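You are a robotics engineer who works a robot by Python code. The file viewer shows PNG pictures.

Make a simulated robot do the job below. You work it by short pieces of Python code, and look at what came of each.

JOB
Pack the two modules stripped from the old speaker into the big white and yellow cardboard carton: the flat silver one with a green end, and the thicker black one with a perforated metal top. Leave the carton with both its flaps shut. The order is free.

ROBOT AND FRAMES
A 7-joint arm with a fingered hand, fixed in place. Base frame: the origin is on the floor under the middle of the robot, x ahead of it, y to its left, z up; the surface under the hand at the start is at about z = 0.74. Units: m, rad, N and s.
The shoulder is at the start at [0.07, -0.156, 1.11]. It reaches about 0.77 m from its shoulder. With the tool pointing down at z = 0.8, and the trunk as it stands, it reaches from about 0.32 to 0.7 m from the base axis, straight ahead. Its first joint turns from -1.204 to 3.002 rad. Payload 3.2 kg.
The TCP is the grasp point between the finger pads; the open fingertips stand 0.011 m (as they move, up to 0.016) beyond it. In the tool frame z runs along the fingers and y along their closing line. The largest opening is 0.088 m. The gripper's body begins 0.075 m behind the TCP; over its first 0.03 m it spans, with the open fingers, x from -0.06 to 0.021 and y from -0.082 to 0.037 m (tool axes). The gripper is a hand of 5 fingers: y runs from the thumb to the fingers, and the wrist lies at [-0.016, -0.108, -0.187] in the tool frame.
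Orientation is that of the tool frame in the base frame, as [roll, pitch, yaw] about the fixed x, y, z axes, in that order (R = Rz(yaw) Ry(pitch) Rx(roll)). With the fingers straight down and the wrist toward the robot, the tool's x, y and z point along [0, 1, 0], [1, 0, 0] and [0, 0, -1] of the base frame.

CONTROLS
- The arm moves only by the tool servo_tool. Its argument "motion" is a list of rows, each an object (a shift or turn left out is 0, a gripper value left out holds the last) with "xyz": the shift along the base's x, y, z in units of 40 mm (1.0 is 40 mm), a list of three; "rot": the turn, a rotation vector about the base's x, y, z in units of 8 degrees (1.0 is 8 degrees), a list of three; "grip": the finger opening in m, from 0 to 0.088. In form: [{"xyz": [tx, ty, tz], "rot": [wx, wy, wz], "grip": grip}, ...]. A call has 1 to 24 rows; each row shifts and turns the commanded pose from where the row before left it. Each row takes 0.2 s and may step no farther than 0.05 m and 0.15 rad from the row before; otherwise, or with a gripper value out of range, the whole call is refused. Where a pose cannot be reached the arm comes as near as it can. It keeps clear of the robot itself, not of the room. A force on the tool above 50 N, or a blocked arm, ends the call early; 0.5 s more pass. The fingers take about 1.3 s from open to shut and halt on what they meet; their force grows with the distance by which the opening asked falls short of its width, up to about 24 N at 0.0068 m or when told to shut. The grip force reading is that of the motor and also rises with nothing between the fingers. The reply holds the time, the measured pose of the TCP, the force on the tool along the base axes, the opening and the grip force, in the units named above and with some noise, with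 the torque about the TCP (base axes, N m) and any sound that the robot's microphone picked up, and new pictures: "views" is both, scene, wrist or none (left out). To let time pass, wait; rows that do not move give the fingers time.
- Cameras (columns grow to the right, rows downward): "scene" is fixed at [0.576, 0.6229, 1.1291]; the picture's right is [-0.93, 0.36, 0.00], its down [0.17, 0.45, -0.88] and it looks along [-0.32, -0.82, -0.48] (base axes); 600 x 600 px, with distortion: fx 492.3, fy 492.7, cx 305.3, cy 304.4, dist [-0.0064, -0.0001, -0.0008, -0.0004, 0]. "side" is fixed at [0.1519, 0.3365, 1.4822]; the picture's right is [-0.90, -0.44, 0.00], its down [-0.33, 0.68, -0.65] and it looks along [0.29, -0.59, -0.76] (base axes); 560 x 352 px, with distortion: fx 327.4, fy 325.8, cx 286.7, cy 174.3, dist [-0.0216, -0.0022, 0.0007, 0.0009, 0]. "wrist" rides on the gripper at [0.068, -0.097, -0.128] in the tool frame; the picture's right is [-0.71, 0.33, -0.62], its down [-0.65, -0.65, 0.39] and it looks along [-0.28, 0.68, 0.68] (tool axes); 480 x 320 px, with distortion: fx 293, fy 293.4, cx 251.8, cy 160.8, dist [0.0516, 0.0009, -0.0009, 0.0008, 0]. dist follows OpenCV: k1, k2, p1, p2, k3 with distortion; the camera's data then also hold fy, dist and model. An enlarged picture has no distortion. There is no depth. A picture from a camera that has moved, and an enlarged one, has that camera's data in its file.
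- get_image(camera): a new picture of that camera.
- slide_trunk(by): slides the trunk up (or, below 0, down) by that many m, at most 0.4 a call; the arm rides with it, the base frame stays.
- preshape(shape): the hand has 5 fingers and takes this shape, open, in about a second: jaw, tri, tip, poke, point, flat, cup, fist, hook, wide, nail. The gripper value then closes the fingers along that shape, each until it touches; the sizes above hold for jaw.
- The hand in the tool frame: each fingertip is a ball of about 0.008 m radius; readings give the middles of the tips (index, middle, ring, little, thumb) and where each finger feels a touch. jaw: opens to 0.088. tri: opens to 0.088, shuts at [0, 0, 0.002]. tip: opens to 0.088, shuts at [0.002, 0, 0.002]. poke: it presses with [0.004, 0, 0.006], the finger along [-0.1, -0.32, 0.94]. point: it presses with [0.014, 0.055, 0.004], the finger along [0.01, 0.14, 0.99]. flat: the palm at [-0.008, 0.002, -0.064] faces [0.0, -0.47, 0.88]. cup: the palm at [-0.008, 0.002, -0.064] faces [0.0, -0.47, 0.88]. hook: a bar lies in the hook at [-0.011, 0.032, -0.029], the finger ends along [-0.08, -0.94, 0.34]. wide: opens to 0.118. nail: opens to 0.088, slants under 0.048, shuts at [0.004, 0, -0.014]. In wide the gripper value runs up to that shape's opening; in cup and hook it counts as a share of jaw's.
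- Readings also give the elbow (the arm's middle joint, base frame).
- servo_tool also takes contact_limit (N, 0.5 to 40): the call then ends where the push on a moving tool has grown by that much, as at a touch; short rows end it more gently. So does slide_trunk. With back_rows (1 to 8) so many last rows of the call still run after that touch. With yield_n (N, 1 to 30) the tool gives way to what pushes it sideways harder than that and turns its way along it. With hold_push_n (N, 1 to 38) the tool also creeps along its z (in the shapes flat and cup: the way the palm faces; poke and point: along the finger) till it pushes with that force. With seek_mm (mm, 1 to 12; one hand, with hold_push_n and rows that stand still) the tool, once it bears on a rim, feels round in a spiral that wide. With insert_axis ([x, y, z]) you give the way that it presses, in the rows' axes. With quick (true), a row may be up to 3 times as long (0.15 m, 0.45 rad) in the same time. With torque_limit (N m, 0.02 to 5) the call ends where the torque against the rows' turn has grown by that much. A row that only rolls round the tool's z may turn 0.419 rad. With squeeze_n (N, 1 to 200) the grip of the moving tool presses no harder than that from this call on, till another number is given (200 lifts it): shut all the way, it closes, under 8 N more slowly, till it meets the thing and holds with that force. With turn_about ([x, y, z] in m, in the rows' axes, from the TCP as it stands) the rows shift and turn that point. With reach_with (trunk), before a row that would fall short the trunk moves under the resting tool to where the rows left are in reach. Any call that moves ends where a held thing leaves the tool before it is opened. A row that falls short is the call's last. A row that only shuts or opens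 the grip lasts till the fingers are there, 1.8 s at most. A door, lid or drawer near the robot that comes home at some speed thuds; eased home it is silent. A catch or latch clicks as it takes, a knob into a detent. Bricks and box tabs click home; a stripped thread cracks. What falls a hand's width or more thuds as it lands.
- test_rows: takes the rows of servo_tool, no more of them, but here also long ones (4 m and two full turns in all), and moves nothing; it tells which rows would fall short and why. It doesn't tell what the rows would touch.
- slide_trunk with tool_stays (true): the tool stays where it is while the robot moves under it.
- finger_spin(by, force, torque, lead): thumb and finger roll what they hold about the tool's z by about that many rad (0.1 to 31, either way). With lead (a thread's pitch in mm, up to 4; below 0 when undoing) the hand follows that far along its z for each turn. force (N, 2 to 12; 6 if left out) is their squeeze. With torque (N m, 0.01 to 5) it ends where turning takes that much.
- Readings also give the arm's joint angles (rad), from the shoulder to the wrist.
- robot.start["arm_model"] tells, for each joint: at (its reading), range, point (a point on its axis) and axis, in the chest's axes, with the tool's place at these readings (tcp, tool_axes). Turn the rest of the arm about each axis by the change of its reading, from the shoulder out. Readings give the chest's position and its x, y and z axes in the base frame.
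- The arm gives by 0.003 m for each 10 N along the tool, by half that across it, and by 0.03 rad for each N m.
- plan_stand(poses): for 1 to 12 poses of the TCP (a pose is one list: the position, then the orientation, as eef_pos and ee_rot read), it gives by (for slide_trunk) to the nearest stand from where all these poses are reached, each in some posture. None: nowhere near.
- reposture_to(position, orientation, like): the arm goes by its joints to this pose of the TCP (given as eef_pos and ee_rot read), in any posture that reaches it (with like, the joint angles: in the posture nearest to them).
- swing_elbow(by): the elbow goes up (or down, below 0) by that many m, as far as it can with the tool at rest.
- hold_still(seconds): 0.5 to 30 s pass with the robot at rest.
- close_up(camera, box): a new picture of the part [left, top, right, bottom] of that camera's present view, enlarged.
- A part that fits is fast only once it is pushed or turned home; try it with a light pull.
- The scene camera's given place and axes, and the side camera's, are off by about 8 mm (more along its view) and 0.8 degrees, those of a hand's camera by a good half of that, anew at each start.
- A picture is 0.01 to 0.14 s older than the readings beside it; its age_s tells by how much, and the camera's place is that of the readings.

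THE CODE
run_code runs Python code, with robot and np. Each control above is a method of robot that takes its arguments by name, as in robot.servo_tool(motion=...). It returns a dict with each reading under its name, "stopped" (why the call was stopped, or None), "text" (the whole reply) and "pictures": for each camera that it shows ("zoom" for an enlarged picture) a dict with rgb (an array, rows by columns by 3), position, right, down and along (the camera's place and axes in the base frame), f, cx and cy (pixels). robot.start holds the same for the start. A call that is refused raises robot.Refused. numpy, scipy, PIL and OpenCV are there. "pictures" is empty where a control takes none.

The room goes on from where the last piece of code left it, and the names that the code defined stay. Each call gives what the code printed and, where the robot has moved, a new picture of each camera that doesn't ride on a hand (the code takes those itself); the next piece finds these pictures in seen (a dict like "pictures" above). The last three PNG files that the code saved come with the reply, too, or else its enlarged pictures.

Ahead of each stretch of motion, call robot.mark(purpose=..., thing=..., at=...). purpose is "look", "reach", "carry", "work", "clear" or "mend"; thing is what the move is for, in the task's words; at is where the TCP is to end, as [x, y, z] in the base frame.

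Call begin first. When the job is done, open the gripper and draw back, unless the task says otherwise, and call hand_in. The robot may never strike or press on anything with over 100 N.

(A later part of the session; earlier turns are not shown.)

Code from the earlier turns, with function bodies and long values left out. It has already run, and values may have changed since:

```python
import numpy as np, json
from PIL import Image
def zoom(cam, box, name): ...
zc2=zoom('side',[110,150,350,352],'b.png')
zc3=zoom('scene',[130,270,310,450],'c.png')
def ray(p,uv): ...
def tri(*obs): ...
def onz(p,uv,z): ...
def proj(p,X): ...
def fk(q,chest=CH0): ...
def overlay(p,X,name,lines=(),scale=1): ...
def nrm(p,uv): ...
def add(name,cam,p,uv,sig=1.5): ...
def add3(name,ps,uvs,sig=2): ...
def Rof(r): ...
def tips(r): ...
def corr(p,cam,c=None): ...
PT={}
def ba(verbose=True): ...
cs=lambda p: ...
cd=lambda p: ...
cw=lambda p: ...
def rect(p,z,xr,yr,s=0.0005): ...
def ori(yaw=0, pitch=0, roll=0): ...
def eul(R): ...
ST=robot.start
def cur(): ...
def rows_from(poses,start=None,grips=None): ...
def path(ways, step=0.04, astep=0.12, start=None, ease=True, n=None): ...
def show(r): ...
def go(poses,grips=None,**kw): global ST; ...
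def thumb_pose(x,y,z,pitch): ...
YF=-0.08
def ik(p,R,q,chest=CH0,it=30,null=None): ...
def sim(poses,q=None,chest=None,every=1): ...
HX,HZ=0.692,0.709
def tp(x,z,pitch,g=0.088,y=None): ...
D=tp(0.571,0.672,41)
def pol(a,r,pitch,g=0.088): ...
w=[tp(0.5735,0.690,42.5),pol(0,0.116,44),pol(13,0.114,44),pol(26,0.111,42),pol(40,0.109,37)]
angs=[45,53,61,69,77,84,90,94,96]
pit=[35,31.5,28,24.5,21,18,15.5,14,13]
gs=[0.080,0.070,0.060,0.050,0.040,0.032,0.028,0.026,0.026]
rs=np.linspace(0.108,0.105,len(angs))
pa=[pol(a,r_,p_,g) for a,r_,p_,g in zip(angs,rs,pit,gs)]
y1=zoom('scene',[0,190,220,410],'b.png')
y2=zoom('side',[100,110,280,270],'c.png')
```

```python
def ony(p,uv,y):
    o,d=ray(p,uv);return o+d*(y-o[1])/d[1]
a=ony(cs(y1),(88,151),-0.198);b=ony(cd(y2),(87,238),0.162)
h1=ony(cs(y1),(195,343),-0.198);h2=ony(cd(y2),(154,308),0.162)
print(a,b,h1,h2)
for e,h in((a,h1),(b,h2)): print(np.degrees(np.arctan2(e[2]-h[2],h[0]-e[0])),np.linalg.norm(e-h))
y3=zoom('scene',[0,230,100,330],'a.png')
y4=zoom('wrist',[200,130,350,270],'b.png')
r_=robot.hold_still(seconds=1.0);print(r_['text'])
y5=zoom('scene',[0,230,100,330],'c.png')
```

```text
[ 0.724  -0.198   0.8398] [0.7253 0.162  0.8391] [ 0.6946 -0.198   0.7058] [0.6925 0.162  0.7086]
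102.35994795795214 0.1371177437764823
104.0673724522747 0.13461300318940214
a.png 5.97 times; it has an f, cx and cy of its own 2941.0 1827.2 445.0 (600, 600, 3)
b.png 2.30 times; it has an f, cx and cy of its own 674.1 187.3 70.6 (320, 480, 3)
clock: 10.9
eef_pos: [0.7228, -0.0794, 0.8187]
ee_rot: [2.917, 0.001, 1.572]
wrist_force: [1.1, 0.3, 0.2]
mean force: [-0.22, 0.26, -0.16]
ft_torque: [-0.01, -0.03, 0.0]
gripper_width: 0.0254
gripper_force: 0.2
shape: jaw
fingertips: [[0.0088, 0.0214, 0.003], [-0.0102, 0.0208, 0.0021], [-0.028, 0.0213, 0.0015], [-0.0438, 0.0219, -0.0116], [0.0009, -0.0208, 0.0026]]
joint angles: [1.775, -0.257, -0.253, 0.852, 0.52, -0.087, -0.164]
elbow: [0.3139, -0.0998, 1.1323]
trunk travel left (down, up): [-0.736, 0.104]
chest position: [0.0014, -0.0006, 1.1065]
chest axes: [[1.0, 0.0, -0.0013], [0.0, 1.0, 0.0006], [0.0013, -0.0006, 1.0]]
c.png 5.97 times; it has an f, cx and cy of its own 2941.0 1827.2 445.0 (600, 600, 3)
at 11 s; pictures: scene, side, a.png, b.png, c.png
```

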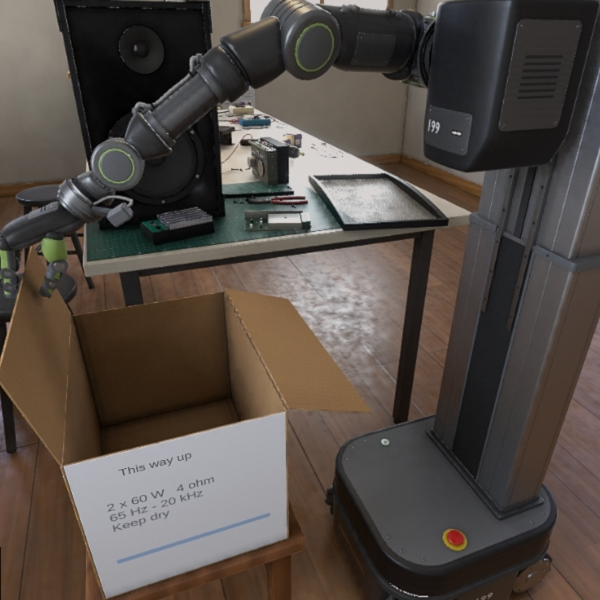

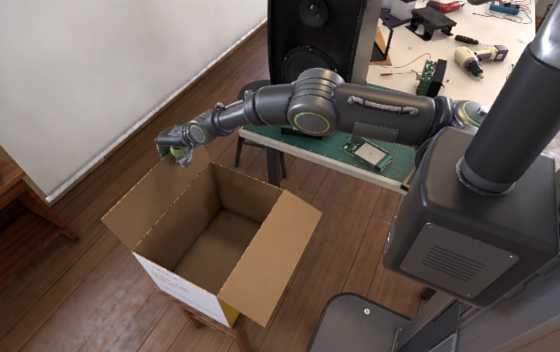

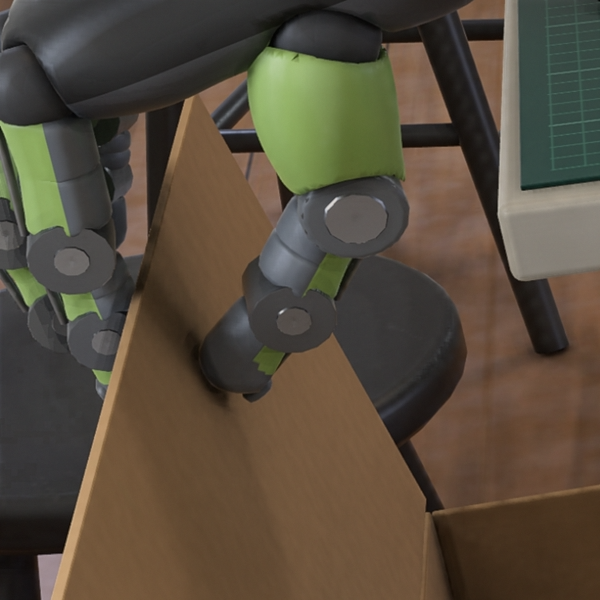

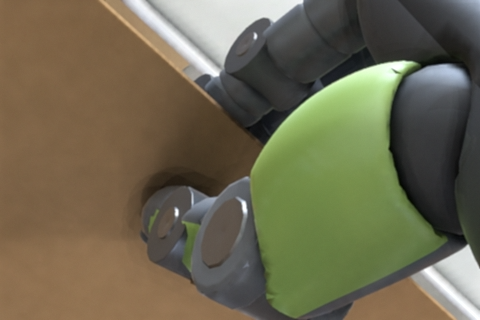

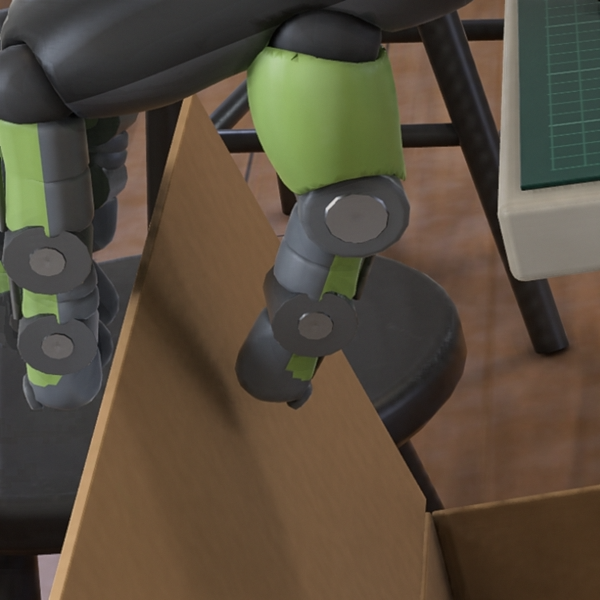

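```python
ST=r_
print('inner floor corners',tri((cs(zc3),(340,426)),(cd(zc2),(337,127))), ony(cd(y2),(351,212),-0.194), ony(cd(y2),(437,247),-0.194), ony(cs(zc3),(340,426),-0.194))
def box(lo,hi): lo=np.array(lo);hi=np.array(hi);return ((lo+hi)/2,np.eye(3),(hi-lo)/2)
def flapbox(hx,hz,ang,sgn):
    a=np.radians(ang);d=np.array([-sgn*np.cos(a),0,np.sin(a)]);R=np.stack([d,[0,1,0],np.cross(d,[0,1,0])],1)
    return (np.array([hx,-0.018,hz])+d*0.067,R,np.array([0.067,0.18,0.002]))
ENV={'near':box([0.426,-0.198,0.453],[0.430,0.162,0.708]),'far':box([0.689,-0.198,0.453],[0.693,0.162,0.708]),
 'wy-':box([0.426,-0.198,0.453],[0.693,-0.194,0.708]),'wy+':box([0.426,0.158,0.453],[0.693,0.162,0.708]),
 'flapN':flapbox(0.427,0.707,197.5,-1),'flapF':flapbox(0.692,0.709,103,1),
 'speaker':box([0.352,-0.78,0.74],[0.64,-0.511,1.19]),'table':box([-0.2,-2,0.70],[0.62,-0.31,0.7425])}
def hand_spheres(g):
    h=g/2+0.0085;S=[]
    for x,z in((0.009,0),(-0.01,0.002),(-0.028,0),(-0.045,-0.016)):
        S+=[([x,h,z],0.009),([x,h*0.8+0.009,z-0.022],0.0105),([x,h*0.45+0.021,z-0.045],0.012),([x,0.022,-0.08],0.014),([x*0.8,-0.005,-0.10],0.017),([x*0.7-0.004,-0.035,-0.113],0.019)]
    S+=[([0,-h,0.002],0.009),([0,-h*0.8-0.009,-0.018],0.0115),([0,-h*0.3-0.03,-0.045],0.014),([0,-0.04,-0.07],0.017)]
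    S+=[([-0.016,-0.062,-0.126],0.038),([-0.016,-0.08,-0.15],0.035),([0.075,-0.112,-0.142],0.022),([0.045,-0.09,-0.135],0.012),([0.065,-0.122,-0.163],0.008),([0.04,-0.105,-0.155],0.008)]
    return np.array([s[0] for s in S]),np.array([s[1] for s in S])
def spheres(q,chest,g=0.088,held=None):
    pts,axs,t,R=fk(q,chest);c,r=hand_spheres(g);C=[t+c@R.T];Rr=[r];lab=['hand']*(len(r)-4)+['cam']*4
    w=pts[5];u=-axs[4] if np.dot(axs[4],pts[3]-w)<0 else axs[4]
    arm=[(w+axs[5]*0.012,0.039),(w-axs[5]*0.012,0.039)]+[(w+u*s,rr) for s,rr in((0.035,0.033),(0.06,0.037),(0.085,0.034),(0.11,0.033),(0.14,0.033),(0.18,0.04),(0.22,0.04),(0.26,0.045))]+[(pts[3],0.06)]+[(pts[1]+(pts[3]-pts[1])*s,0.048) for s in(0.2,0.4,0.6,0.8)]
    C.append(np.array([a[0] for a in arm]));Rr.append(np.array([a[1] for a in arm]));lab+=['wrist']*2+['fore']*8+['elbow']+['upper']*4
    if held is not None: C.append(t+held@R.T);Rr.append(np.full(len(held),0.001));lab+=['held']*len(held)
    return np.vstack(C),np.concatenate(Rr),lab
def clear(q,chest,g=0.088,held=None,skip=(),allv=False):
    C,r,lab=spheres(q,chest,g,held);out=[]
    for k,(c,R,h) in ENV.items():
        if k in skip: continue
        d=np.abs((C-c)@R)-h;d=np.linalg.norm(np.maximum(d,0),axis=1)+np.minimum(d.max(1),0)-r
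        i=d.argmin();out.append((round(float(d[i]),3),k,lab[i]))
    out.sort();return out if allv else out[0]
def nullf(q):
    z=np.zeros(7);z[2]=-0.3*q[2];z[1]=-0.1*(q[1]+0.15);return z
HELD=np.array([[x,y,z] for x in(-0.078,0.078) for y in(-0.036,0.036) for z in(0.014,-0.02)])
def seedq(yaw):
    return np.array([1.6,-0.15,0,0.9,0,0.5,0])
for zs_ in(0.87,):
  chest=np.array([0.001,0,zs_])
  for yaw in(-105,-90,-75,-60,-30,0,30,60,75,90):
    best=[]
    q=np.array([1.6,-0.15,0,0.9,0,0.3,np.radians(-yaw)*-1])
    for x in np.arange(0.50,0.625,0.02):
        for y in np.arange(-0.13,0.1,0.03):
            p=np.array([x,y,0.473]);R=ori(yaw,0)
            qq,e=ik(p,R,q,chest,it=14,null=nullf)
            if e<0.002: q=qq;best.append((clear(qq,chest,held=HELD),round(x,2),round(y,2),np.round(qq,1)))
    best.sort(key=lambda b:-b[0][0]);print(yaw)
    for b in best[:3]: print('   ',b)
```

```text
inner floor corners (array([ 0.4649, -0.1283,  0.5367]), [0.0292, 0.0292]) [ 0.6946 -0.194   0.452 ] [ 0.5196 -0.194   0.4606] [ 0.4309 -0.194   0.4539]
-105
-90
    ((0.006, 'near', 'fore'), np.float64(0.56), np.float64(-0.1), array([ 1.5, -0.3,  0. ,  0.6,  2.4,  1.2, -0.9]))
    ((0.004, 'near', 'fore'), np.float64(0.54), np.float64(-0.1), array([ 1.6, -0.3,  0. ,  0.9,  2.4,  1.1, -0.8]))
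    ((0.003, 'wy-', 'hand'), np.float64(0.56), np.float64(-0.13), array([ 1.6, -0.3,  0. ,  0.7,  2.4,  1.1, -0.9]))
-75
    ((0.007, 'near', 'fore'), np.float64(0.58), np.float64(-0.1), array([ 1.6, -0.3,  0. ,  0.7,  2.3,  1. , -1. ]))
    ((0.003, 'near', 'fore'), np.float64(0.56), np.float64(-0.1), array([ 1.7, -0.3,  0. ,  0.9,  2.3,  1. , -0.9]))
    ((-0.0, 'near', 'fore'), np.float64(0.56), np.float64(-0.07), array([ 1.6, -0.4,  0. ,  0.8,  2.3,  1. , -0.9]))
-60
    ((0.009, 'near', 'fore'), np.float64(0.62), np.float64(-0.1), array([ 1.5, -0.3,  0. ,  0.6,  2.3,  0.9, -1.3]))
    ((0.002, 'near', 'fore'), np.float64(0.58), np.float64(-0.1), array([ 1.7, -0.3,  0. ,  1. ,  2.2,  0.8, -1. ]))
    ((0.002, 'far', 'held'), np.float64(0.6), np.float64(-0.1), array([ 1.6, -0.3,  0. ,  0.8,  2.2,  0.8, -1.2]))
-30
    ((-0.002, 'near', 'fore'), np.float64(0.6), np.float64(-0.1), array([ 1.8, -0.2,  0. ,  1.2,  1.8,  0.4, -1.1]))
    ((-0.002, 'far', 'held'), np.float64(0.62), np.float64(-0.1), array([ 1.7, -0.2,  0. ,  1.1,  1.9,  0.4, -1.3]))
    ((-0.002, 'far', 'held'), np.float64(0.62), np.float64(-0.07), array([ 1.7, -0.3,  0. ,  1. ,  2. ,  0.5, -1.3]))
0
    ((0.006, 'near', 'fore'), np.float64(0.62), np.float64(-0.1), array([ 1.8, -0.1, -0. ,  1.2,  0.3,  0. , -0.2]))
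    ((0.004, 'near', 'fore'), np.float64(0.62), np.float64(-0.07), array([ 1.8, -0.3, -0.1,  1.2,  0.4,  0. , -0.2]))
    ((0.001, 'near', 'fore'), np.float64(0.62), np.float64(-0.04), array([ 1.7, -0.4, -0.2,  1.1,  0.5, -0. , -0.1]))
30
    ((0.008, 'near', 'fore'), np.float64(0.6), np.float64(-0.07), array([ 1.8, -0.1, -0. ,  1.2, -1.6,  0.3,  1.2]))
    ((0.008, 'near', 'fore'), np.float64(0.6), np.float64(-0.04), array([ 1.8, -0.1, -0. ,  1.2, -1.6,  0.3,  1.3]))
    ((0.007, 'near', 'fore'), np.float64(0.6), np.float64(-0.01), array([ 1.8, -0.2,  0. ,  1.1, -1.6,  0.2,  1.4]))
60
    ((0.007, 'near', 'cam'), np.float64(0.58), np.float64(-0.04), array([ 1.7, -0. , -0. ,  1. , -2. ,  0.6,  1.2]))
    ((0.007, 'near', 'cam'), np.float64(0.58), np.float64(-0.01), array([ 1.7, -0.1, -0. ,  1. , -2. ,  0.6,  1.3]))
    ((0.007, 'near', 'cam'), np.float64(0.58), np.float64(0.02), array([ 1.7, -0.2, -0. ,  0.9, -2.1,  0.6,  1.4]))
75
    ((0.018, 'near', 'fore'), np.float64(0.58), np.float64(-0.01), array([ 1.5, -0.1, -0. ,  0.6, -2.3,  0.9,  1.3]))
    ((0.015, 'near', 'fore'), np.float64(0.58), np.float64(0.02), array([ 1.5, -0.1, -0. ,  0.6, -2.3,  0.8,  1.4]))
    ((0.009, 'near', 'fore'), np.float64(0.58), np.float64(0.05), array([ 1.4, -0.2, -0. ,  0.5, -2.3,  0.8,  1.5]))
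90
    ((0.013, 'near', 'cam'), np.float64(0.54), np.float64(-0.01), array([ 1.6, -0.1, -0. ,  0.8, -2.3,  0.9,  1.1]))
    ((0.013, 'near', 'cam'), np.float64(0.54), np.float64(0.02), array([ 1.6, -0.1, -0. ,  0.8, -2.3,  0.9,  1.1]))
    ((0.013, 'near', 'cam'), np.float64(0.54), np.float64(0.05), array([ 1.5, -0.2,  0. ,  0.7, -2.3,  0.9,  1.2]))
at 11 s; pictures: none, as the robot has not moved
```

```python
import time
FLOOR=0.455
def placez(pitch,hg,w): return FLOOR+hg*np.cos(np.radians(pitch))+w/2*abs(np.sin(np.radians(pitch)))
t0=time.time()
for zs_ in(0.90,):
  chest=np.array([0.001,0,zs_])
  for yaw in(-90,-70,-45,-20,0,30,55,75,90):
   for pitch in(-12,-20):
    best=[]
    q=np.array([1.6,-0.15,0,0.9,-2.3*np.sign(yaw),0.6,1.2*np.sign(yaw)])
    for x in np.arange(0.52,0.625,0.02):
        for y in np.arange(-0.13,0.1,0.035):
            p=np.array([x,y,placez(pitch,0.015,0.07)]);R=ori(yaw,pitch)
            qq,e=ik(p,R,q,chest,it=10,null=nullf)
            if e<0.002: q=qq;best.append((clear(qq,chest,held=HELD),float(round(x,2)),float(round(y,3))))
    best.sort(key=lambda b:-b[0][0]);print(yaw,pitch,best[:4])
print(time.time()-t0)
```

```text
-90 -12 [((0.027, 'near', 'fore'), 0.56, -0.095), ((0.021, 'near', 'fore'), 0.54, -0.095), ((0.02, 'near', 'fore'), 0.56, -0.06), ((0.018, 'near', 'fore'), 0.54, -0.06)]
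-90 -20 [((0.032, 'far', 'cam'), 0.56, -0.06), ((0.03, 'near', 'fore'), 0.56, -0.025), ((0.026, 'near', 'fore'), 0.54, -0.06), ((0.024, 'wy-', 'hand'), 0.54, -0.095)]
-70 -12 [((0.021, 'far', 'held'), 0.58, -0.06), ((0.019, 'wy-', 'hand'), 0.56, -0.095), ((0.019, 'wy-', 'hand'), 0.58, -0.095), ((0.018, 'near', 'fore'), 0.56, -0.06)]
-70 -20 [((0.032, 'near', 'fore'), 0.56, -0.06), ((0.028, 'near', 'fore'), 0.56, -0.025), ((0.023, 'near', 'fore'), 0.56, 0.01), ((0.021, 'far', 'held'), 0.58, -0.06)]
-45 -12 [((0.02, 'near', 'fore'), 0.58, -0.06), ((0.017, 'near', 'fore'), 0.58, -0.025), ((0.015, 'wy-', 'held'), 0.58, -0.095), ((0.011, 'near', 'fore'), 0.58, 0.01)]
-45 -20 [((0.026, 'near', 'fore'), 0.56, -0.06), ((0.025, 'near', 'fore'), 0.56, -0.025), ((0.024, 'far', 'held'), 0.58, -0.06), ((0.024, 'far', 'held'), 0.58, -0.025)]
-20 -12 [((0.024, 'far', 'hand'), 0.6, -0.06), ((0.023, 'near', 'fore'), 0.6, -0.025), ((0.018, 'near', 'fore'), 0.6, 0.01), ((0.015, 'near', 'fore'), 0.58, -0.06)]
-20 -20 [((0.037, 'near', 'fore'), 0.58, -0.06), ((0.034, 'near', 'fore'), 0.58, -0.025), ((0.03, 'near', 'fore'), 0.58, 0.01), ((0.025, 'near', 'fore'), 0.56, -0.06)]
0 -12 [((0.021, 'far', 'hand'), 0.6, -0.06), ((0.021, 'far', 'hand'), 0.6, -0.025), ((0.021, 'far', 'hand'), 0.6, 0.01), ((0.02, 'wy-', 'held'), 0.6, -0.095)]
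0 -20 [((0.034, 'far', 'hand'), 0.58, -0.06), ((0.034, 'far', 'hand'), 0.58, -0.025), ((0.032, 'near', 'fore'), 0.58, 0.01), ((0.028, 'near', 'fore'), 0.56, -0.06)]
30 -12 [((0.021, 'near', 'cam'), 0.58, -0.06), ((0.021, 'near', 'cam'), 0.58, -0.025), ((0.021, 'near', 'cam'), 0.58, 0.01), ((0.02, 'near', 'fore'), 0.58, 0.045)]
30 -20 [((0.021, 'near', 'cam'), 0.56, -0.06), ((0.021, 'near', 'cam'), 0.56, -0.025), ((0.02, 'far', 'hand'), 0.58, -0.06), ((0.011, 'wy-', 'held'), 0.56, -0.095)]
55 -12 [((0.021, 'near', 'cam'), 0.58, -0.06), ((0.021, 'near', 'cam'), 0.58, -0.025), ((0.021, 'near', 'cam'), 0.58, 0.01), ((0.021, 'near', 'cam'), 0.58, 0.045)]
55 -20 [((0.021, 'far', 'held'), 0.58, -0.06), ((0.021, 'far', 'held'), 0.58, -0.025), ((0.014, 'near', 'cam'), 0.56, -0.06), ((0.014, 'near', 'cam'), 0.56, -0.025)]
75 -12 [((0.015, 'near', 'cam'), 0.56, -0.06), ((0.015, 'near', 'cam'), 0.56, -0.025), ((0.015, 'near', 'cam'), 0.56, 0.01), ((0.015, 'near', 'cam'), 0.56, 0.045)]
75 -20 [((0.021, 'near', 'cam'), 0.56, -0.06), ((0.021, 'near', 'cam'), 0.56, -0.025), ((0.021, 'near', 'cam'), 0.56, 0.01), ((0.009, 'wy-', 'wrist'), 0.56, -0.095)]
90 -12 [((0.018, 'wy-', 'wrist'), 0.56, -0.06), ((0.014, 'near', 'fore'), 0.56, -0.025), ((0.013, 'near', 'cam'), 0.54, -0.06), ((0.013, 'near', 'cam'), 0.54, -0.025)]
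90 -20 [((0.033, 'near', 'cam'), 0.56, -0.06), ((0.025, 'near', 'fore'), 0.56, -0.025), ((0.013, 'near', 'cam'), 0.54, -0.06), ((0.013, 'near', 'cam'), 0.54, -0.025)]
5.226849555969238
at 11 s; pictures: none, as the robot has not moved
```

```python
def silver_frame(P):
    u=P['shF-']-P['plF+'];u2=P['wall-']-P['wall+'];u=(u+u2)[:2];u/=np.linalg.norm(u);n=np.array([u[1],-u[0]])
    if n[1]<0:n=-n
    f=np.mean([P[k][:2]@n for k in('plF+','shF+','shF-')]);b=np.mean([P[k][:2]@n for k in('wall+','wall-')])-0.001
    s0=P['plF+'][:2]@u
    return u,n,f,b,s0
u,n,f,b,s0=silver_frame(PT);print(u,n,f-b,[(k,round(PT[k][:2]@u-s0,4),round(PT[k][:2]@n-f,4),round(PT[k][2],4)) for k in('plF+','shF+','shF-','shB+','grF','grB','grFb','wall+','wall-','screw')])
YS=np.degrees(np.arctan2(n[1],n[0]));cS=u*(s0+0.092)+n*(f+b)/2;print(YS,cS)
gS=(np.r_[cS,0.757],ori(YS,0));preS=(np.r_[cS,0.825],ori(YS,0))
p,R=cur()
wS=[(p+[0.002,0,0.035],R),((0.70,-0.085,0.882),ori(2,11)),((0.56,-0.15,0.90),ori(20,6)),((0.38,-0.28,0.89),ori(50,2)),((0.262,-0.385,0.862),ori(YS-3,0)),preS]
pa=path(wS,step=0.042,astep=0.13);print(len(pa))
print(robot.test_rows(motion=rows_from(pa+[gS]))['text'])
q=sim(pa+[gS],every=2)
upS=(np.r_[cS,0.83],ori(YS,0));ovS=((0.57,0.05,0.79),ori(70,-13))
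pc=path([upS,((0.36,-0.27,0.86),ori(YS,-4)),((0.53,-0.03,0.83),ori(71,-11)),ovS],start=gS)
q=sim(pc,q=q,every=2)
print(robot.test_rows(motion=rows_from(pa[1::2]+[gS]+pc[1::2]+[pc[-1]]))['text'])
```

```text
[-0.959   0.2835] [0.2835 0.959 ] 0.06771627830169308 [('plF+', np.float64(0.0), np.float64(-0.0001), np.float64(0.7448)), ('shF+', np.float64(0.0548), np.float64(0.0002), np.float64(0.7604)), ('shF-', np.float64(0.1285), np.float64(-0.0), np.float64(0.7608)), ('shB+', np.float64(0.0555), np.float64(-0.0621), np.float64(0.7613)), ('grF', np.float64(0.15), np.float64(0.0015), np.float64(0.7647)), ('grB', np.float64(0.1504), np.float64(-0.0606), np.float64(0.7644)), ('grFb', np.float64(0.1495), np.float64(0.0018), np.float64(0.7455)), ('wall+', np.float64(0.0004), np.float64(-0.0667), np.float64(0.7687)), ('wall-', np.float64(0.1363), np.float64(-0.0668), np.float64(0.7675)), ('screw', np.float64(0.0945), np.float64(-0.0319), np.float64(0.7617))]
73.53168323434761 [ 0.2364 -0.4086]
17
every row is in reach
fingertips at the last pose, as now bent (base frame): [[0.234, -0.386, 0.755], [0.252, -0.391, 0.755], [0.269, -0.396, 0.757], [0.285, -0.4, 0.77], [0.23, -0.428, 0.755]]
0 [ 0.725 -0.079  0.842] q [ 1.85 -0.25 -0.23  0.9   0.51 -0.11 -0.18] el [ 0.312 -0.099  1.146] wr [ 0.578 -0.096  1.   ] err 0.0000
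2 [ 0.671 -0.095  0.889] q [ 2.2  -0.04  0.05  1.34  0.4  -0.05 -0.44] el [ 0.288 -0.144  1.231] wr [ 0.536 -0.125  1.055] err 0.0000
4 [ 0.597 -0.13   0.899] q [ 2.42  0.31  0.15  1.71  0.19 -0.01 -0.68] el [ 0.249 -0.226  1.268] wr [ 0.475 -0.18   1.07 ] err 0.0000
6 [ 0.524 -0.172  0.9  ] q [ 2.64  0.61  0.04  1.95 -0.01 -0.1  -0.88] el [ 0.194 -0.297  1.272] wr [ 0.419 -0.24   1.076] err 0.0000
8 [ 0.456 -0.22   0.896] q [ 2.94  0.86 -0.25  2.06 -0.19 -0.31 -1.11] el [ 0.129 -0.347  1.256] wr [ 0.37  -0.304  1.076] err 0.0000
10 [ 0.391 -0.271  0.891] q [ 2.97  0.62 -0.58  2.07  0.5  -0.63 -1.99] el [ 0.128 -0.311  1.294] wr [ 0.326 -0.367  1.07 ] err 0.0068
12 [ 0.328 -0.325  0.883] q [ 2.97  0.58 -0.82  2.    0.48 -0.9  -2.29] el [ 0.124 -0.308  1.297] wr [ 0.283 -0.428  1.068] err 0.0000
14 [ 0.268 -0.379  0.865] q [ 2.95  0.68 -0.98  1.86  0.33 -1.08 -2.51] el [ 0.12  -0.329  1.28 ] wr [ 0.245 -0.486  1.052] err 0.0000
16 [ 0.236 -0.409  0.825] q [ 2.9   0.83 -1.04  1.73  0.26 -1.1  -2.64] el [ 0.12  -0.355  1.249] wr [ 0.221 -0.516  1.012] err 0.0000
17 [ 0.236 -0.409  0.757] q [ 2.78  1.05 -0.93  1.61  0.2  -0.99 -2.65] el [ 0.123 -0.382  1.198] wr [ 0.221 -0.516  0.944] err 0.0000
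0 [ 0.236 -0.409  0.778] q [ 2.82  0.98 -0.97  1.66  0.23 -1.02 -2.65] el [ 0.123 -0.374  1.215] wr [ 0.221 -0.516  0.965] err 0.0000
2 [ 0.251 -0.393  0.843] q [ 2.91  0.75 -1.    1.8   0.27 -1.08 -2.59] el [ 0.124 -0.341  1.266] wr [ 0.237 -0.498  1.032] err 0.0000
4 [ 0.302 -0.337  0.855] q [ 2.88  0.64 -0.79  1.94  0.32 -0.95 -2.43] el [ 0.14  -0.319  1.283] wr [ 0.29  -0.437  1.047] err 0.0000
6 [ 0.353 -0.278  0.86 ] q [ 2.79  0.56 -0.54  1.98  0.38 -0.83 -2.27] el [ 0.164 -0.299  1.289] wr [ 0.342 -0.374  1.053] err 0.0000
8 [ 0.401 -0.217  0.858] q [ 2.65  0.47 -0.28  1.95  0.45 -0.72 -2.11] el [ 0.198 -0.273  1.287] wr [ 0.391 -0.307  1.055] err 0.0000
10 [ 0.448 -0.156  0.852] q [ 2.49  0.32 -0.07  1.84  0.52 -0.65 -1.95] el [ 0.235 -0.235  1.278] wr [ 0.438 -0.239  1.051] err 0.0000
12 [ 0.492 -0.092  0.842] q [ 2.34  0.14  0.06  1.65  0.58 -0.64 -1.78] el [ 0.268 -0.187  1.258] wr [ 0.483 -0.17   1.044] err 0.0000
14 [ 0.532 -0.027  0.829] q [ 2.18 -0.07  0.1   1.38  0.6  -0.68 -1.58] el [ 0.291 -0.134  1.225] wr [ 0.524 -0.098  1.033] err 0.0000
16 [0.564 0.036 0.798] q [ 1.93 -0.26  0.05  0.99  0.59 -0.76 -1.36] el [ 0.306 -0.09   1.164] wr [ 0.557 -0.03   1.004] err 0.0000
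17 [0.57 0.05 0.79] q [ 1.85 -0.3   0.02  0.87  0.57 -0.78 -1.3 ] el [ 0.307 -0.082  1.145] wr [ 0.564 -0.015  0.996] err 0.0000
every row is in reach
fingertips at the last pose, as now bent (base frame): [[0.568, 0.072, 0.783], [0.586, 0.065, 0.783], [0.603, 0.06, 0.785], [0.619, 0.058, 0.797], [0.562, 0.03, 0.792]]
at 11 s; pictures: scene, side
```

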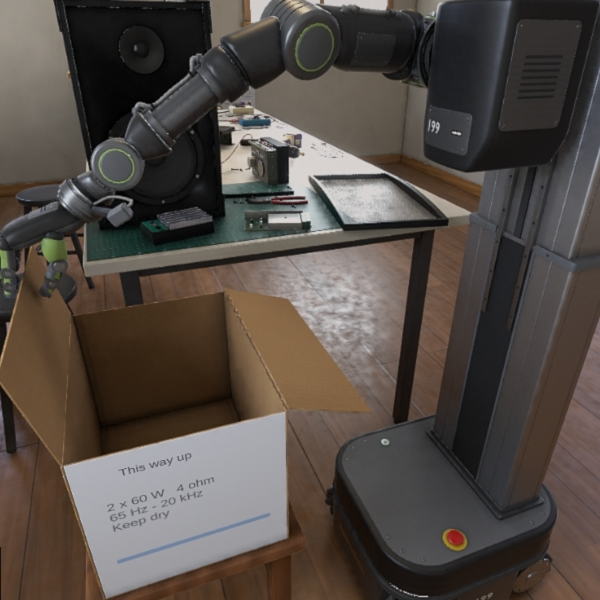

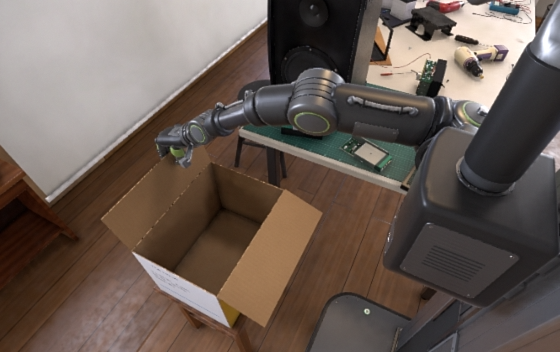

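```python
robot.mark(purpose='reach',thing='flat silver module with the green end',at=[float(v) for v in gS[0]])
gr=[0.035,0.05,0.07]+[0.088]*(len(pa)-3)
go(pa,grips=gr,views='wrist');ST2=ST
W2=ST['pictures']['wrist']
overlay(cw(W2),[PT[k] for k in('plF+','shF+','shF-','shB+','grF','grB','wall+','wall-','screw','n15','n20','n25')],'a.png',scale=2)
y1=zoom('scene',[210,110,350,250],'b.png')
y2=zoom('side',[315,95,435,185],'c.png')
```

```text
clock: 15.0
eef_pos: [0.2351, -0.4092, 0.8269]
ee_rot: [3.136, 0.003, 2.852]
wrist_force: [-0.8, -0.3, 0.5]
ft_torque: [0.03, -0.01, -0.03]
gripper_width: 0.0866
gripper_force: 0.0
shape: jaw
fingertips: [[0.009, 0.0481, -0.0009], [-0.0101, 0.052, 0.0038], [-0.0284, 0.0482, 0.0002], [-0.0452, 0.0468, -0.0199], [-0.0002, -0.0523, 0.0026]]
joint angles: [2.717, 0.757, -1.011, 1.73, 0.454, -1.14, -2.775]
elbow: [0.1527, -0.3432, 1.2576]
joints allow a turn about the tool's z of: [1.92, -1.571]
trunk travel left (down, up): [-0.736, 0.104]
chest position: [0.0005, -0.0016, 1.1106]
chest axes: [[1.0, 0.0, 0.0], [0.0, 1.0, 0.0018], [0.0, -0.0018, 1.0]]
b.png 4.28 times; it has an f, cx and cy of its own 2109.0 408.2 832.5 (600, 600, 3)
c.png 3.85 times; it has an f, cx and cy of its own 1260.2 -61.5 308.5 (350, 560, 3)
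at 15 s; pictures: scene, side, a.png, b.png, c.png
```

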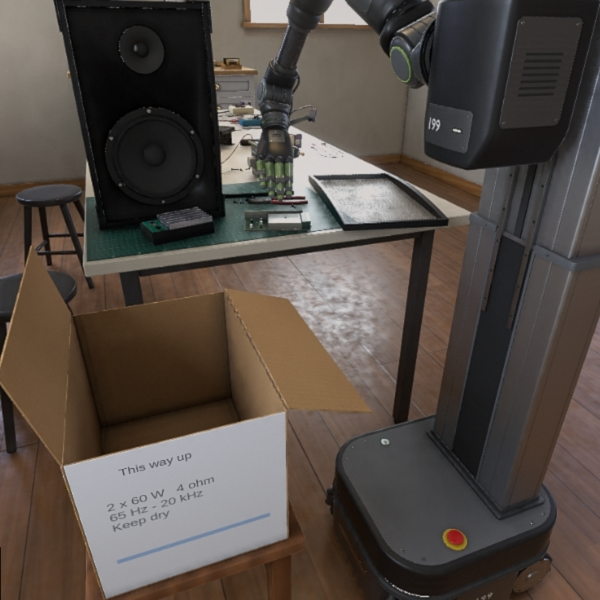

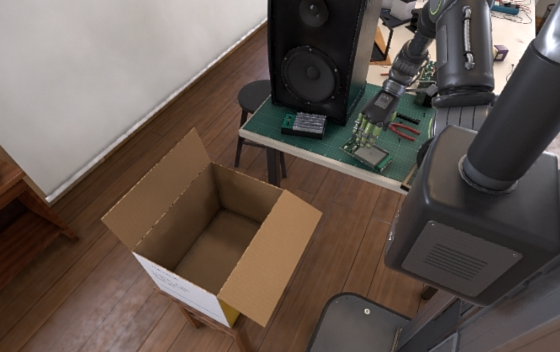

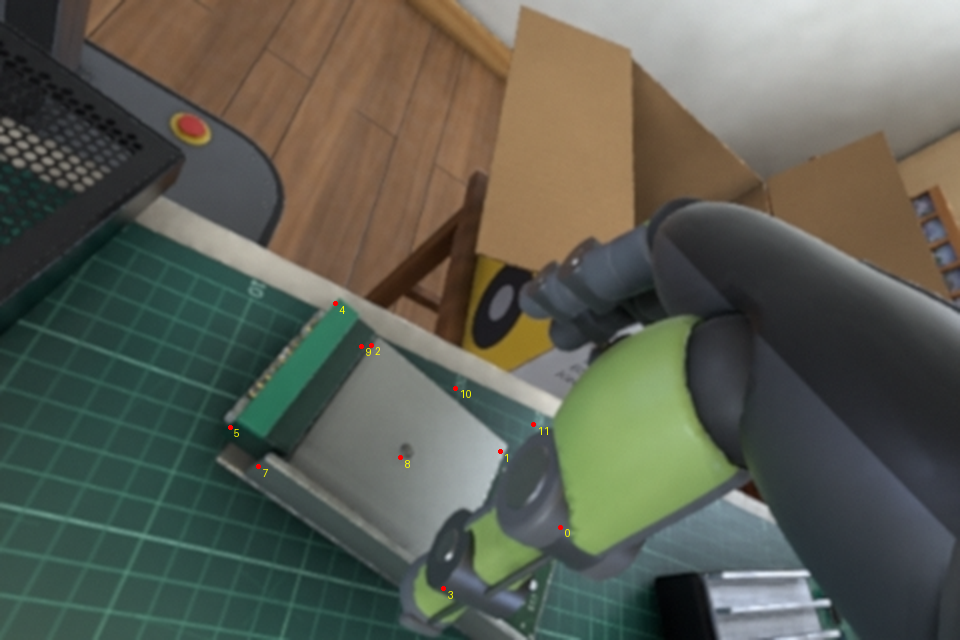

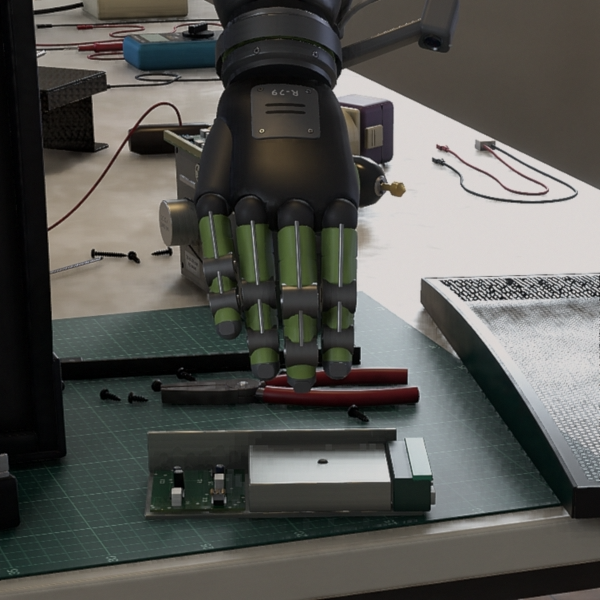

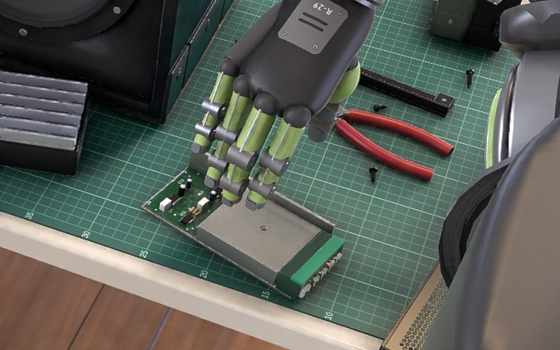

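```python
def add2(W,d,sig=1.0):
    for k,uv in d.items(): add(k,'wrist',W,((uv[0]+.5)/2-.5,(uv[1]+.5)/2-.5),sig)
add2(W2,{'screw':(405,450),'shF+':(506,445),'shF-':(376,340),'grF':(339,298),'grB':(234,423),'wall-':(265,459),'n20':(460,383),'n25':(539,420),'flap+y':(522,7),'flap-y':(476,253)},1.2)
ba()
u,n,f,b,s0=silver_frame(PT)
YS=np.degrees(np.arctan2(n[1],n[0]));cS=u*(s0+0.092)+n*(f+b)/2;print(YS,cS,f-b)
for k in ['+x+y','+x-y','-x+y','-x-y','bot-x+y','flap+y','flap-y','n15','n20','n45','finF+','finF-','finB+','finB-','screw']: print(k,PT[k])
```

```text
cost 16.568041048586213 {'scene': array([-0.0045, -0.0004, -0.0067, -0.0034, -0.0018, -0.0095]), 'side': array([-0.003 ,  0.0023, -0.0022, -0.0043, -0.0017, -0.0011]), 'wrist': array([-0.0002,  0.0013, -0.0092,  0.0034, -0.0064,  0.0047])}
  big idx1 scene [-8.5108  0.047 ]
73.58149094319387 [ 0.236 -0.406] 0.06753676736758574
+x+y [0.6932 0.164  0.7117]
+x-y [ 0.6935 -0.1958  0.7117]
-x+y [0.4271 0.1631 0.7067]
-x-y [ 0.4257 -0.1953  0.7067]
bot-x+y [0.4268 0.1633 0.4545]
flap+y [0.3015 0.1635 0.6681]
flap-y [ 0.2993 -0.1946  0.6683]
n15 [ 0.2139 -0.3541  0.7429]
n20 [ 0.2639 -0.3532  0.7435]
n45 [ 0.5136 -0.3509  0.7431]
finF+ [ 0.4937 -0.3891  0.7832]
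finF- [ 0.401  -0.4123  0.783 ]
finB+ [ 0.511  -0.4591  0.784 ]
finB- [ 0.4187 -0.4832  0.7833]
screw [ 0.2343 -0.4033  0.7631]
at 15 s; pictures: none, as the robot has not moved
```

```python
gS=(np.array([0.236,-0.4065,0.757]),ori(YS,0))
robot.mark(purpose='reach',thing='flat silver module with the green end',at=[float(v) for v in gS[0]])
p,R=cur()
pa=[(p+(gS[0]-p)*np.array([a,a,t]),gS[1]) for a,t in((0.6,0.2),(1,0.5),(1,0.75),(1,0.92),(1,1))]
go(pa)
if not ST['stopped'] and abs(ST['wrist_force'][2])<5:
    ST=robot.servo_tool(motion=[{'grip':0.0}],views='wrist');print(ST['text'])
    Image.fromarray(ST['pictures']['wrist']['rgb']).resize((960,640),Image.LANCZOS).save('a.png')
y1=zoom('scene',[230,160,330,260],'b.png')
y2=zoom('side',[325,110,425,185],'c.png')
```

```text
clock: 16.3
eef_pos: [0.2364, -0.4071, 0.7573]
ee_rot: [-3.14, 0.001, 2.852]
wrist_force: [-0.3, -0.5, 0.2]
ft_torque: [0.01, 0.02, 0.0]
gripper_width: 0.0866
gripper_force: 0.1
shape: jaw
fingertips: [[0.009, 0.0481, -0.0009], [-0.0101, 0.052, 0.0038], [-0.0281, 0.0495, 0.0], [-0.0452, 0.0468, -0.0199], [-0.0002, -0.0523, 0.0026]]
joint angles: [2.585, 0.967, -0.864, 1.63, 0.401, -1.002, -2.777]
elbow: [0.1497, -0.3747, 1.2037]
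joints allow a turn about the tool's z of: [1.222, -1.745]
trunk travel left (down, up): [-0.736, 0.104]
chest position: [0.0005, -0.0019, 1.1106]
chest axes: [[1.0, 0.0, 0.0], [0.0, 1.0, 0.0021], [0.0, -0.0021, 1.0]]
clock: 18.8
eef_pos: [0.2373, -0.4046, 0.7566]
ee_rot: [-3.138, 0.001, 2.852]
wrist_force: [0.2, 0.0, 0.9]
mean force: [-0.14, 0.22, 0.35]
ft_torque: [-0.06, 0.01, -0.04]
gripper_width: 0.0629
gripper_force: 23.4
shape: jaw
fingertips: [[0.0087, 0.0394, 0.0016], [-0.009, 0.0384, 0.0028], [-0.0276, 0.0427, 0.0021], [-0.044, 0.0341, -0.014], [-0.0002, -0.04, 0.0034]]
touch: [[0.0096, 0.0332, -0.0052], [-0.0088, 0.0332, 0.0035], -, -, [-0.0011, -0.0354, 0.003]]
joint angles: [2.585, 0.965, -0.86, 1.635, 0.403, -0.995, -2.773]
elbow: [0.1497, -0.3747, 1.2037]
joints allow a turn about the tool's z of: [1.222, -1.745]
trunk travel left (down, up): [-0.736, 0.104]
chest position: [0.0005, -0.0019, 1.1106]
chest axes: [[1.0, 0.0, 0.0], [0.0, 1.0, 0.0022], [0.0, -0.0022, 1.0]]
b.png 6.00 times; it has an f, cx and cy of its own 2953.0 451.7 865.7 (600, 600, 3)
c.png 4.62 times; it has an f, cx and cy of its own 1513.6 -129.8 300.3 (350, 560, 3)
at 19 s; pictures: scene, side, a.png, b.png, c.png
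```

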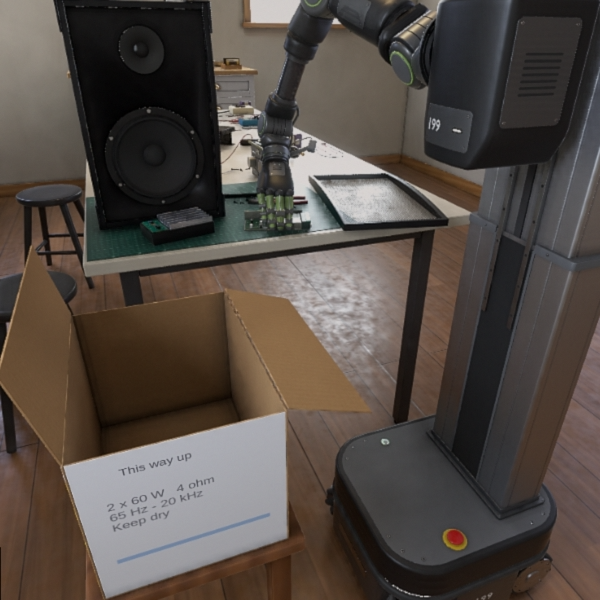

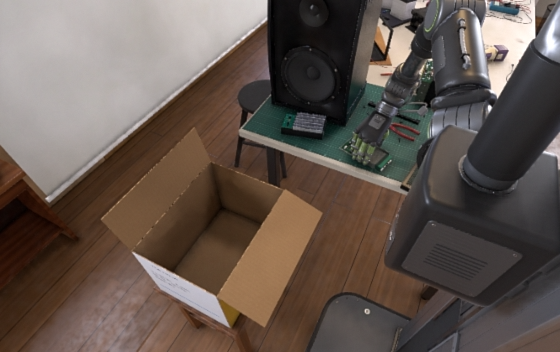

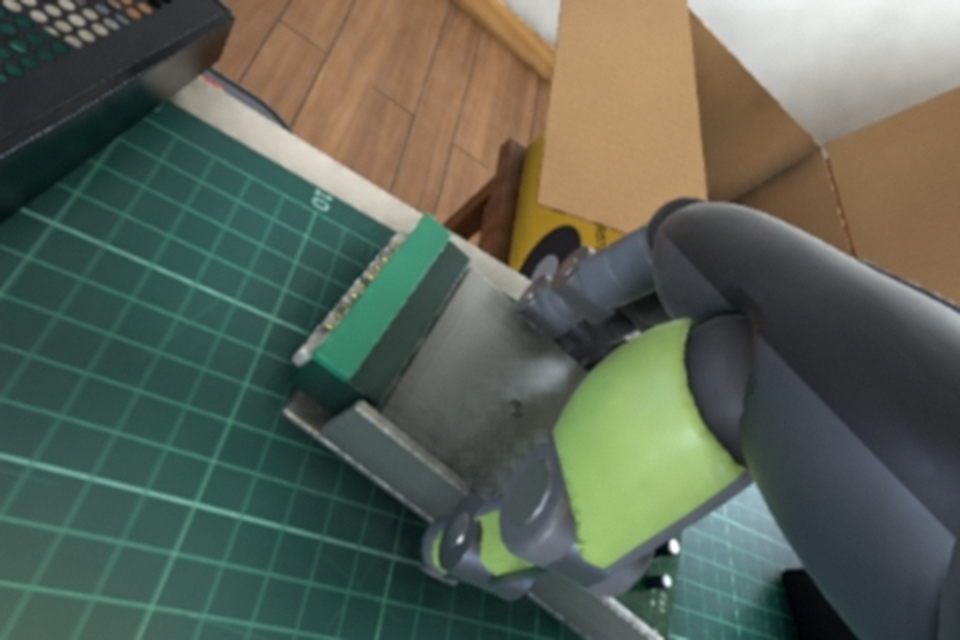

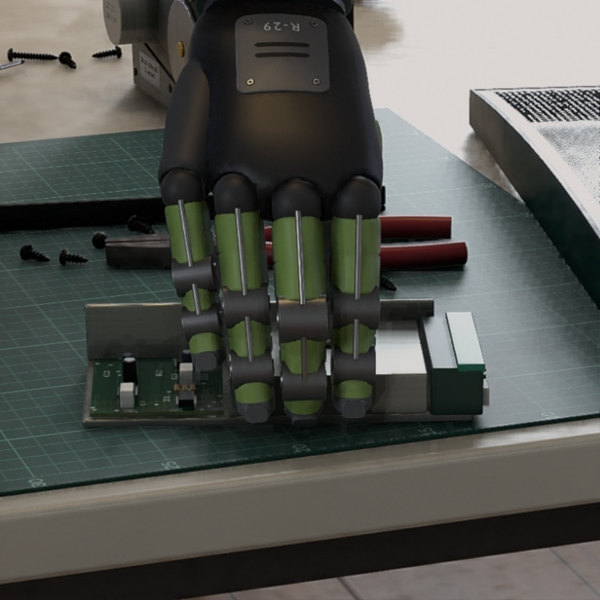

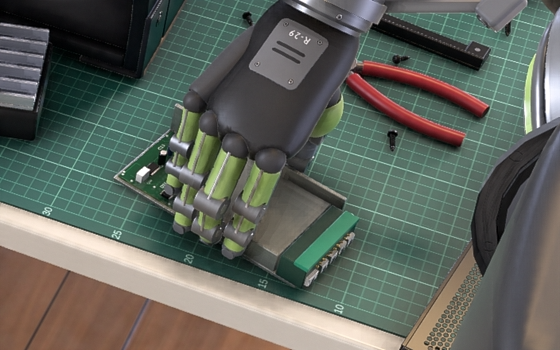

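```python
HS=np.array([[x,y,z] for x in(-0.093,0.064) for y in(-0.035,0.035) for z in(0.0136,-0.013)])
res=[]
q=np.array([1.6,-0.2,0,0.8,0.7,-0.8,-1.5])
for zs_ in(0.82,0.85,0.88):
  chest=np.array([0.001,0,zs_])
  for yaw in(45,55,65,75,85):
   for pitch in(-12,-16):
    for x in np.arange(0.545,0.60,0.01):
        for y in (0.04,0.055):
            p=np.array([x,y,placez(pitch,0.0136,0.068)]);R=ori(yaw,pitch)
            qq,e=ik(p,R,q,chest,it=12,null=nullf)
            if e<0.001 and qq[3]>0.5:
                q=qq;res.append((clear(qq,chest,held=HS,allv=True)[:3],zs_,yaw,pitch,float(round(x,3)),y,np.round(qq,2)))
res.sort(key=lambda b:-b[0][0][0])
for b_ in res[:14]: print(b_)
print()
for b_ in [b_ for b_ in res if b_[3]==-12][:8]: print(b_)
```

```text
([(0.025, 'near', 'fore'), (0.026, 'flapN', 'fore'), (0.027, 'far', 'held')], 0.82, 85, -16, 0.565, 0.04, array([ 1.67, -0.28,  0.01,  0.63,  0.45, -0.95, -1.45]))
([(0.024, 'near', 'fore'), (0.025, 'flapN', 'fore'), (0.027, 'far', 'held')], 0.82, 85, -12, 0.565, 0.04, array([ 1.69, -0.25,  0.01,  0.68,  0.55, -0.92, -1.55]))
([(0.023, 'near', 'cam'), (0.024, 'far', 'held'), (0.031, 'flapN', 'fore')], 0.82, 75, -16, 0.565, 0.04, array([ 1.75, -0.29,  0.02,  0.77,  0.48, -0.83, -1.32]))
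([(0.023, 'near', 'cam'), (0.024, 'far', 'held'), (0.027, 'flapN', 'fore')], 0.82, 75, -16, 0.565, 0.055, array([ 1.72, -0.31,  0.02,  0.71,  0.45, -0.85, -1.27]))
([(0.023, 'near', 'cam'), (0.024, 'far', 'held'), (0.031, 'flapN', 'fore')], 0.85, 75, -16, 0.565, 0.04, array([ 1.62, -0.28,  0.01,  0.64,  0.44, -0.83, -1.31]))
([(0.023, 'near', 'cam'), (0.024, 'far', 'held'), (0.026, 'flapN', 'fore')], 0.85, 75, -16, 0.565, 0.055, array([ 1.58, -0.3 ,  0.01,  0.57,  0.41, -0.85, -1.26]))
([(0.022, 'near', 'cam'), (0.031, 'flapN', 'fore'), (0.037, 'far', 'held')], 0.82, 85, -16, 0.555, 0.04, array([ 1.75, -0.29,  0.02,  0.77,  0.49, -0.89, -1.49]))
([(0.022, 'near', 'cam'), (0.027, 'flapN', 'fore'), (0.035, 'wy+', 'hand')], 0.82, 85, -16, 0.555, 0.055, array([ 1.72, -0.31,  0.02,  0.71,  0.47, -0.9 , -1.45]))
([(0.022, 'near', 'fore'), (0.023, 'flapN', 'fore'), (0.027, 'far', 'held')], 0.85, 85, -12, 0.565, 0.04, array([ 1.54, -0.24,  0.  ,  0.52,  0.51, -0.93, -1.53]))
([(0.022, 'near', 'cam'), (0.031, 'flapN', 'fore'), (0.037, 'far', 'held')], 0.85, 85, -16, 0.555, 0.04, array([ 1.62, -0.28,  0.01,  0.65,  0.45, -0.89, -1.48]))
([(0.022, 'near', 'cam'), (0.026, 'flapN', 'fore'), (0.035, 'wy+', 'hand')], 0.85, 85, -16, 0.555, 0.055, array([ 1.58, -0.3 ,  0.01,  0.57,  0.42, -0.91, -1.43]))
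([(0.021, 'far', 'held'), (0.022, 'near', 'cam'), (0.029, 'flapN', 'fore')], 0.82, 45, -16, 0.575, 0.04, array([ 1.84, -0.32,  0.02,  0.93,  0.4 , -0.59, -0.76]))
([(0.021, 'far', 'held'), (0.022, 'near', 'cam'), (0.027, 'flapN', 'fore')], 0.82, 45, -16, 0.575, 0.055, array([ 1.81, -0.34,  0.02,  0.89,  0.38, -0.61, -0.71]))
([(0.021, 'near', 'cam'), (0.029, 'flapN', 'fore'), (0.037, 'far', 'held')], 0.82, 85, -12, 0.555, 0.04, array([ 1.75, -0.26,  0.02,  0.81,  0.59, -0.87, -1.59]))

([(0.024, 'near', 'fore'), (0.025, 'flapN', 'fore'), (0.027, 'far', 'held')], 0.82, 85, -12, 0.565, 0.04, array([ 1.69, -0.25,  0.01,  0.68,  0.55, -0.92, -1.55]))
([(0.022, 'near', 'fore'), (0.023, 'flapN', 'fore'), (0.027, 'far', 'held')], 0.85, 85, -12, 0.565, 0.04, array([ 1.54, -0.24,  0.  ,  0.52,  0.51, -0.93, -1.53]))
([(0.021, 'near', 'cam'), (0.029, 'flapN', 'fore'), (0.037, 'far', 'held')], 0.82, 85, -12, 0.555, 0.04, array([ 1.75, -0.26,  0.02,  0.81,  0.59, -0.87, -1.59]))
([(0.021, 'near', 'cam'), (0.026, 'flapN', 'fore'), (0.037, 'far', 'held')], 0.82, 85, -12, 0.555, 0.055, array([ 1.73, -0.29,  0.02,  0.76,  0.58, -0.88, -1.55]))
([(0.021, 'near', 'cam'), (0.029, 'flapN', 'fore'), (0.037, 'far', 'held')], 0.85, 85, -12, 0.555, 0.04, array([ 1.63, -0.25,  0.01,  0.69,  0.56, -0.86, -1.58]))
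([(0.021, 'near', 'cam'), (0.025, 'flapN', 'fore'), (0.037, 'far', 'held')], 0.85, 85, -12, 0.555, 0.055, array([ 1.6 , -0.28,  0.01,  0.63,  0.54, -0.88, -1.53]))
([(0.02, 'near', 'cam'), (0.024, 'far', 'held'), (0.029, 'flapN', 'fore')], 0.82, 75, -12, 0.565, 0.04, array([ 1.77, -0.26,  0.01,  0.83,  0.6 , -0.79, -1.44]))
([(0.02, 'near', 'cam'), (0.024, 'far', 'held'), (0.026, 'flapN', 'fore')], 0.82, 75, -12, 0.565, 0.055, array([ 1.74, -0.29,  0.02,  0.79,  0.58, -0.8 , -1.4 ]))
at 19 s; pictures: none, as the robot has not moved
```

```python
RS=ori(78,-13);PS=np.array([0.564,0.048,placez(-13,0.0136,0.068)]);print(PS)
p,R=cur()
ovS=(np.array([PS[0],PS[1],0.772]),RS)
pc=path([(p+[0.001,0.002,0.04],R),((0.262,-0.375,0.835),ori(YS,-1)),((0.38,-0.24,0.85),ori(75,-5)),((0.52,-0.03,0.83),ori(77,-11)),((0.560,0.04,0.80),RS),ovS],step=0.036)
t=robot.test_rows(motion=rows_from(pc))['text'];print(len(pc),t)
if t.startswith('every'):
    robot.mark(purpose='carry',thing='silver module into the carton',at=[float(v) for v in PS])
    go(pc,views='wrist')
    Image.fromarray(ST['pictures']['wrist']['rgb']).resize((960,640),Image.LANCZOS).save('a.png')
    q=np.array(ST['joint angles']);ch=np.array(ST['chest position'])
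    for dz in(0,0.05,0.1,0.15,0.2,0.25,0.27,0.295): print(dz,clear(q,ch-[0,0,dz],held=HS,allv=True)[:3])
```

```text
[0.564  0.048  0.4759]
19 every row is in reach
fingertips at the last pose, as now bent (base frame): [[0.563, 0.085, 0.76], [0.58, 0.082, 0.759], [0.599, 0.082, 0.759], [0.614, 0.073, 0.777], [0.556, 0.007, 0.778]]
clock: 23.6
eef_pos: [0.5631, 0.0468, 0.7711]
ee_rot: [-2.914, -0.006, 2.931]
wrist_force: [0.2, 0.2, -1.2]
ft_torque: [0.01, 0.04, -0.01]
gripper_width: 0.0589
gripper_force: 24.1
shape: jaw
fingertips: [[0.0088, 0.0399, 0.0021], [-0.0104, 0.0392, 0.003], [-0.0271, 0.0416, 0.0026], [-0.044, 0.0341, -0.014], [0.0004, -0.039, 0.0028]]
touch: [[0.0089, 0.0336, -0.0046], [-0.0101, 0.0327, 0.003], -, -, [-0.0002, -0.0346, 0.0029]]
joint angles: [1.761, -0.26, 0.063, 0.787, 0.492, -0.833, -1.405]
elbow: [0.3107, -0.0898, 1.1255]
joints allow a turn about the tool's z of: [0.349, -0.175]
trunk travel left (down, up): [-0.736, 0.104]
chest position: [0.002, -0.0009, 1.1085]
chest axes: [[1.0, 0.0, -0.0013], [0.0, 1.0, 0.0005], [0.0013, -0.0005, 1.0]]
0 [(0.036, 'flapF', 'held'), (0.049, 'far', 'held'), (0.07, 'wy+', 'hand')]
0.05 [(0.026, 'far', 'held'), (0.029, 'flapF', 'held'), (0.05, 'wy+', 'hand')]
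0.1 [(0.025, 'far', 'held'), (0.042, 'flapF', 'held'), (0.045, 'wy+', 'hand')]
0.15 [(0.025, 'far', 'held'), (0.045, 'wy+', 'hand'), (0.061, 'flapF', 'hand')]
0.2 [(0.025, 'far', 'held'), (0.031, 'near', 'cam'), (0.034, 'flapN', 'cam')]
0.25 [(0.024, 'near', 'cam'), (0.025, 'far', 'held'), (0.03, 'flapN', 'cam')]
0.27 [(0.024, 'near', 'cam'), (0.025, 'far', 'held'), (0.04, 'flapN', 'cam')]
0.295 [(0.024, 'near', 'cam'), (0.025, 'far', 'held'), (0.029, 'flapN', 'fore')]
at 24 s; pictures: scene, side, a.png
```

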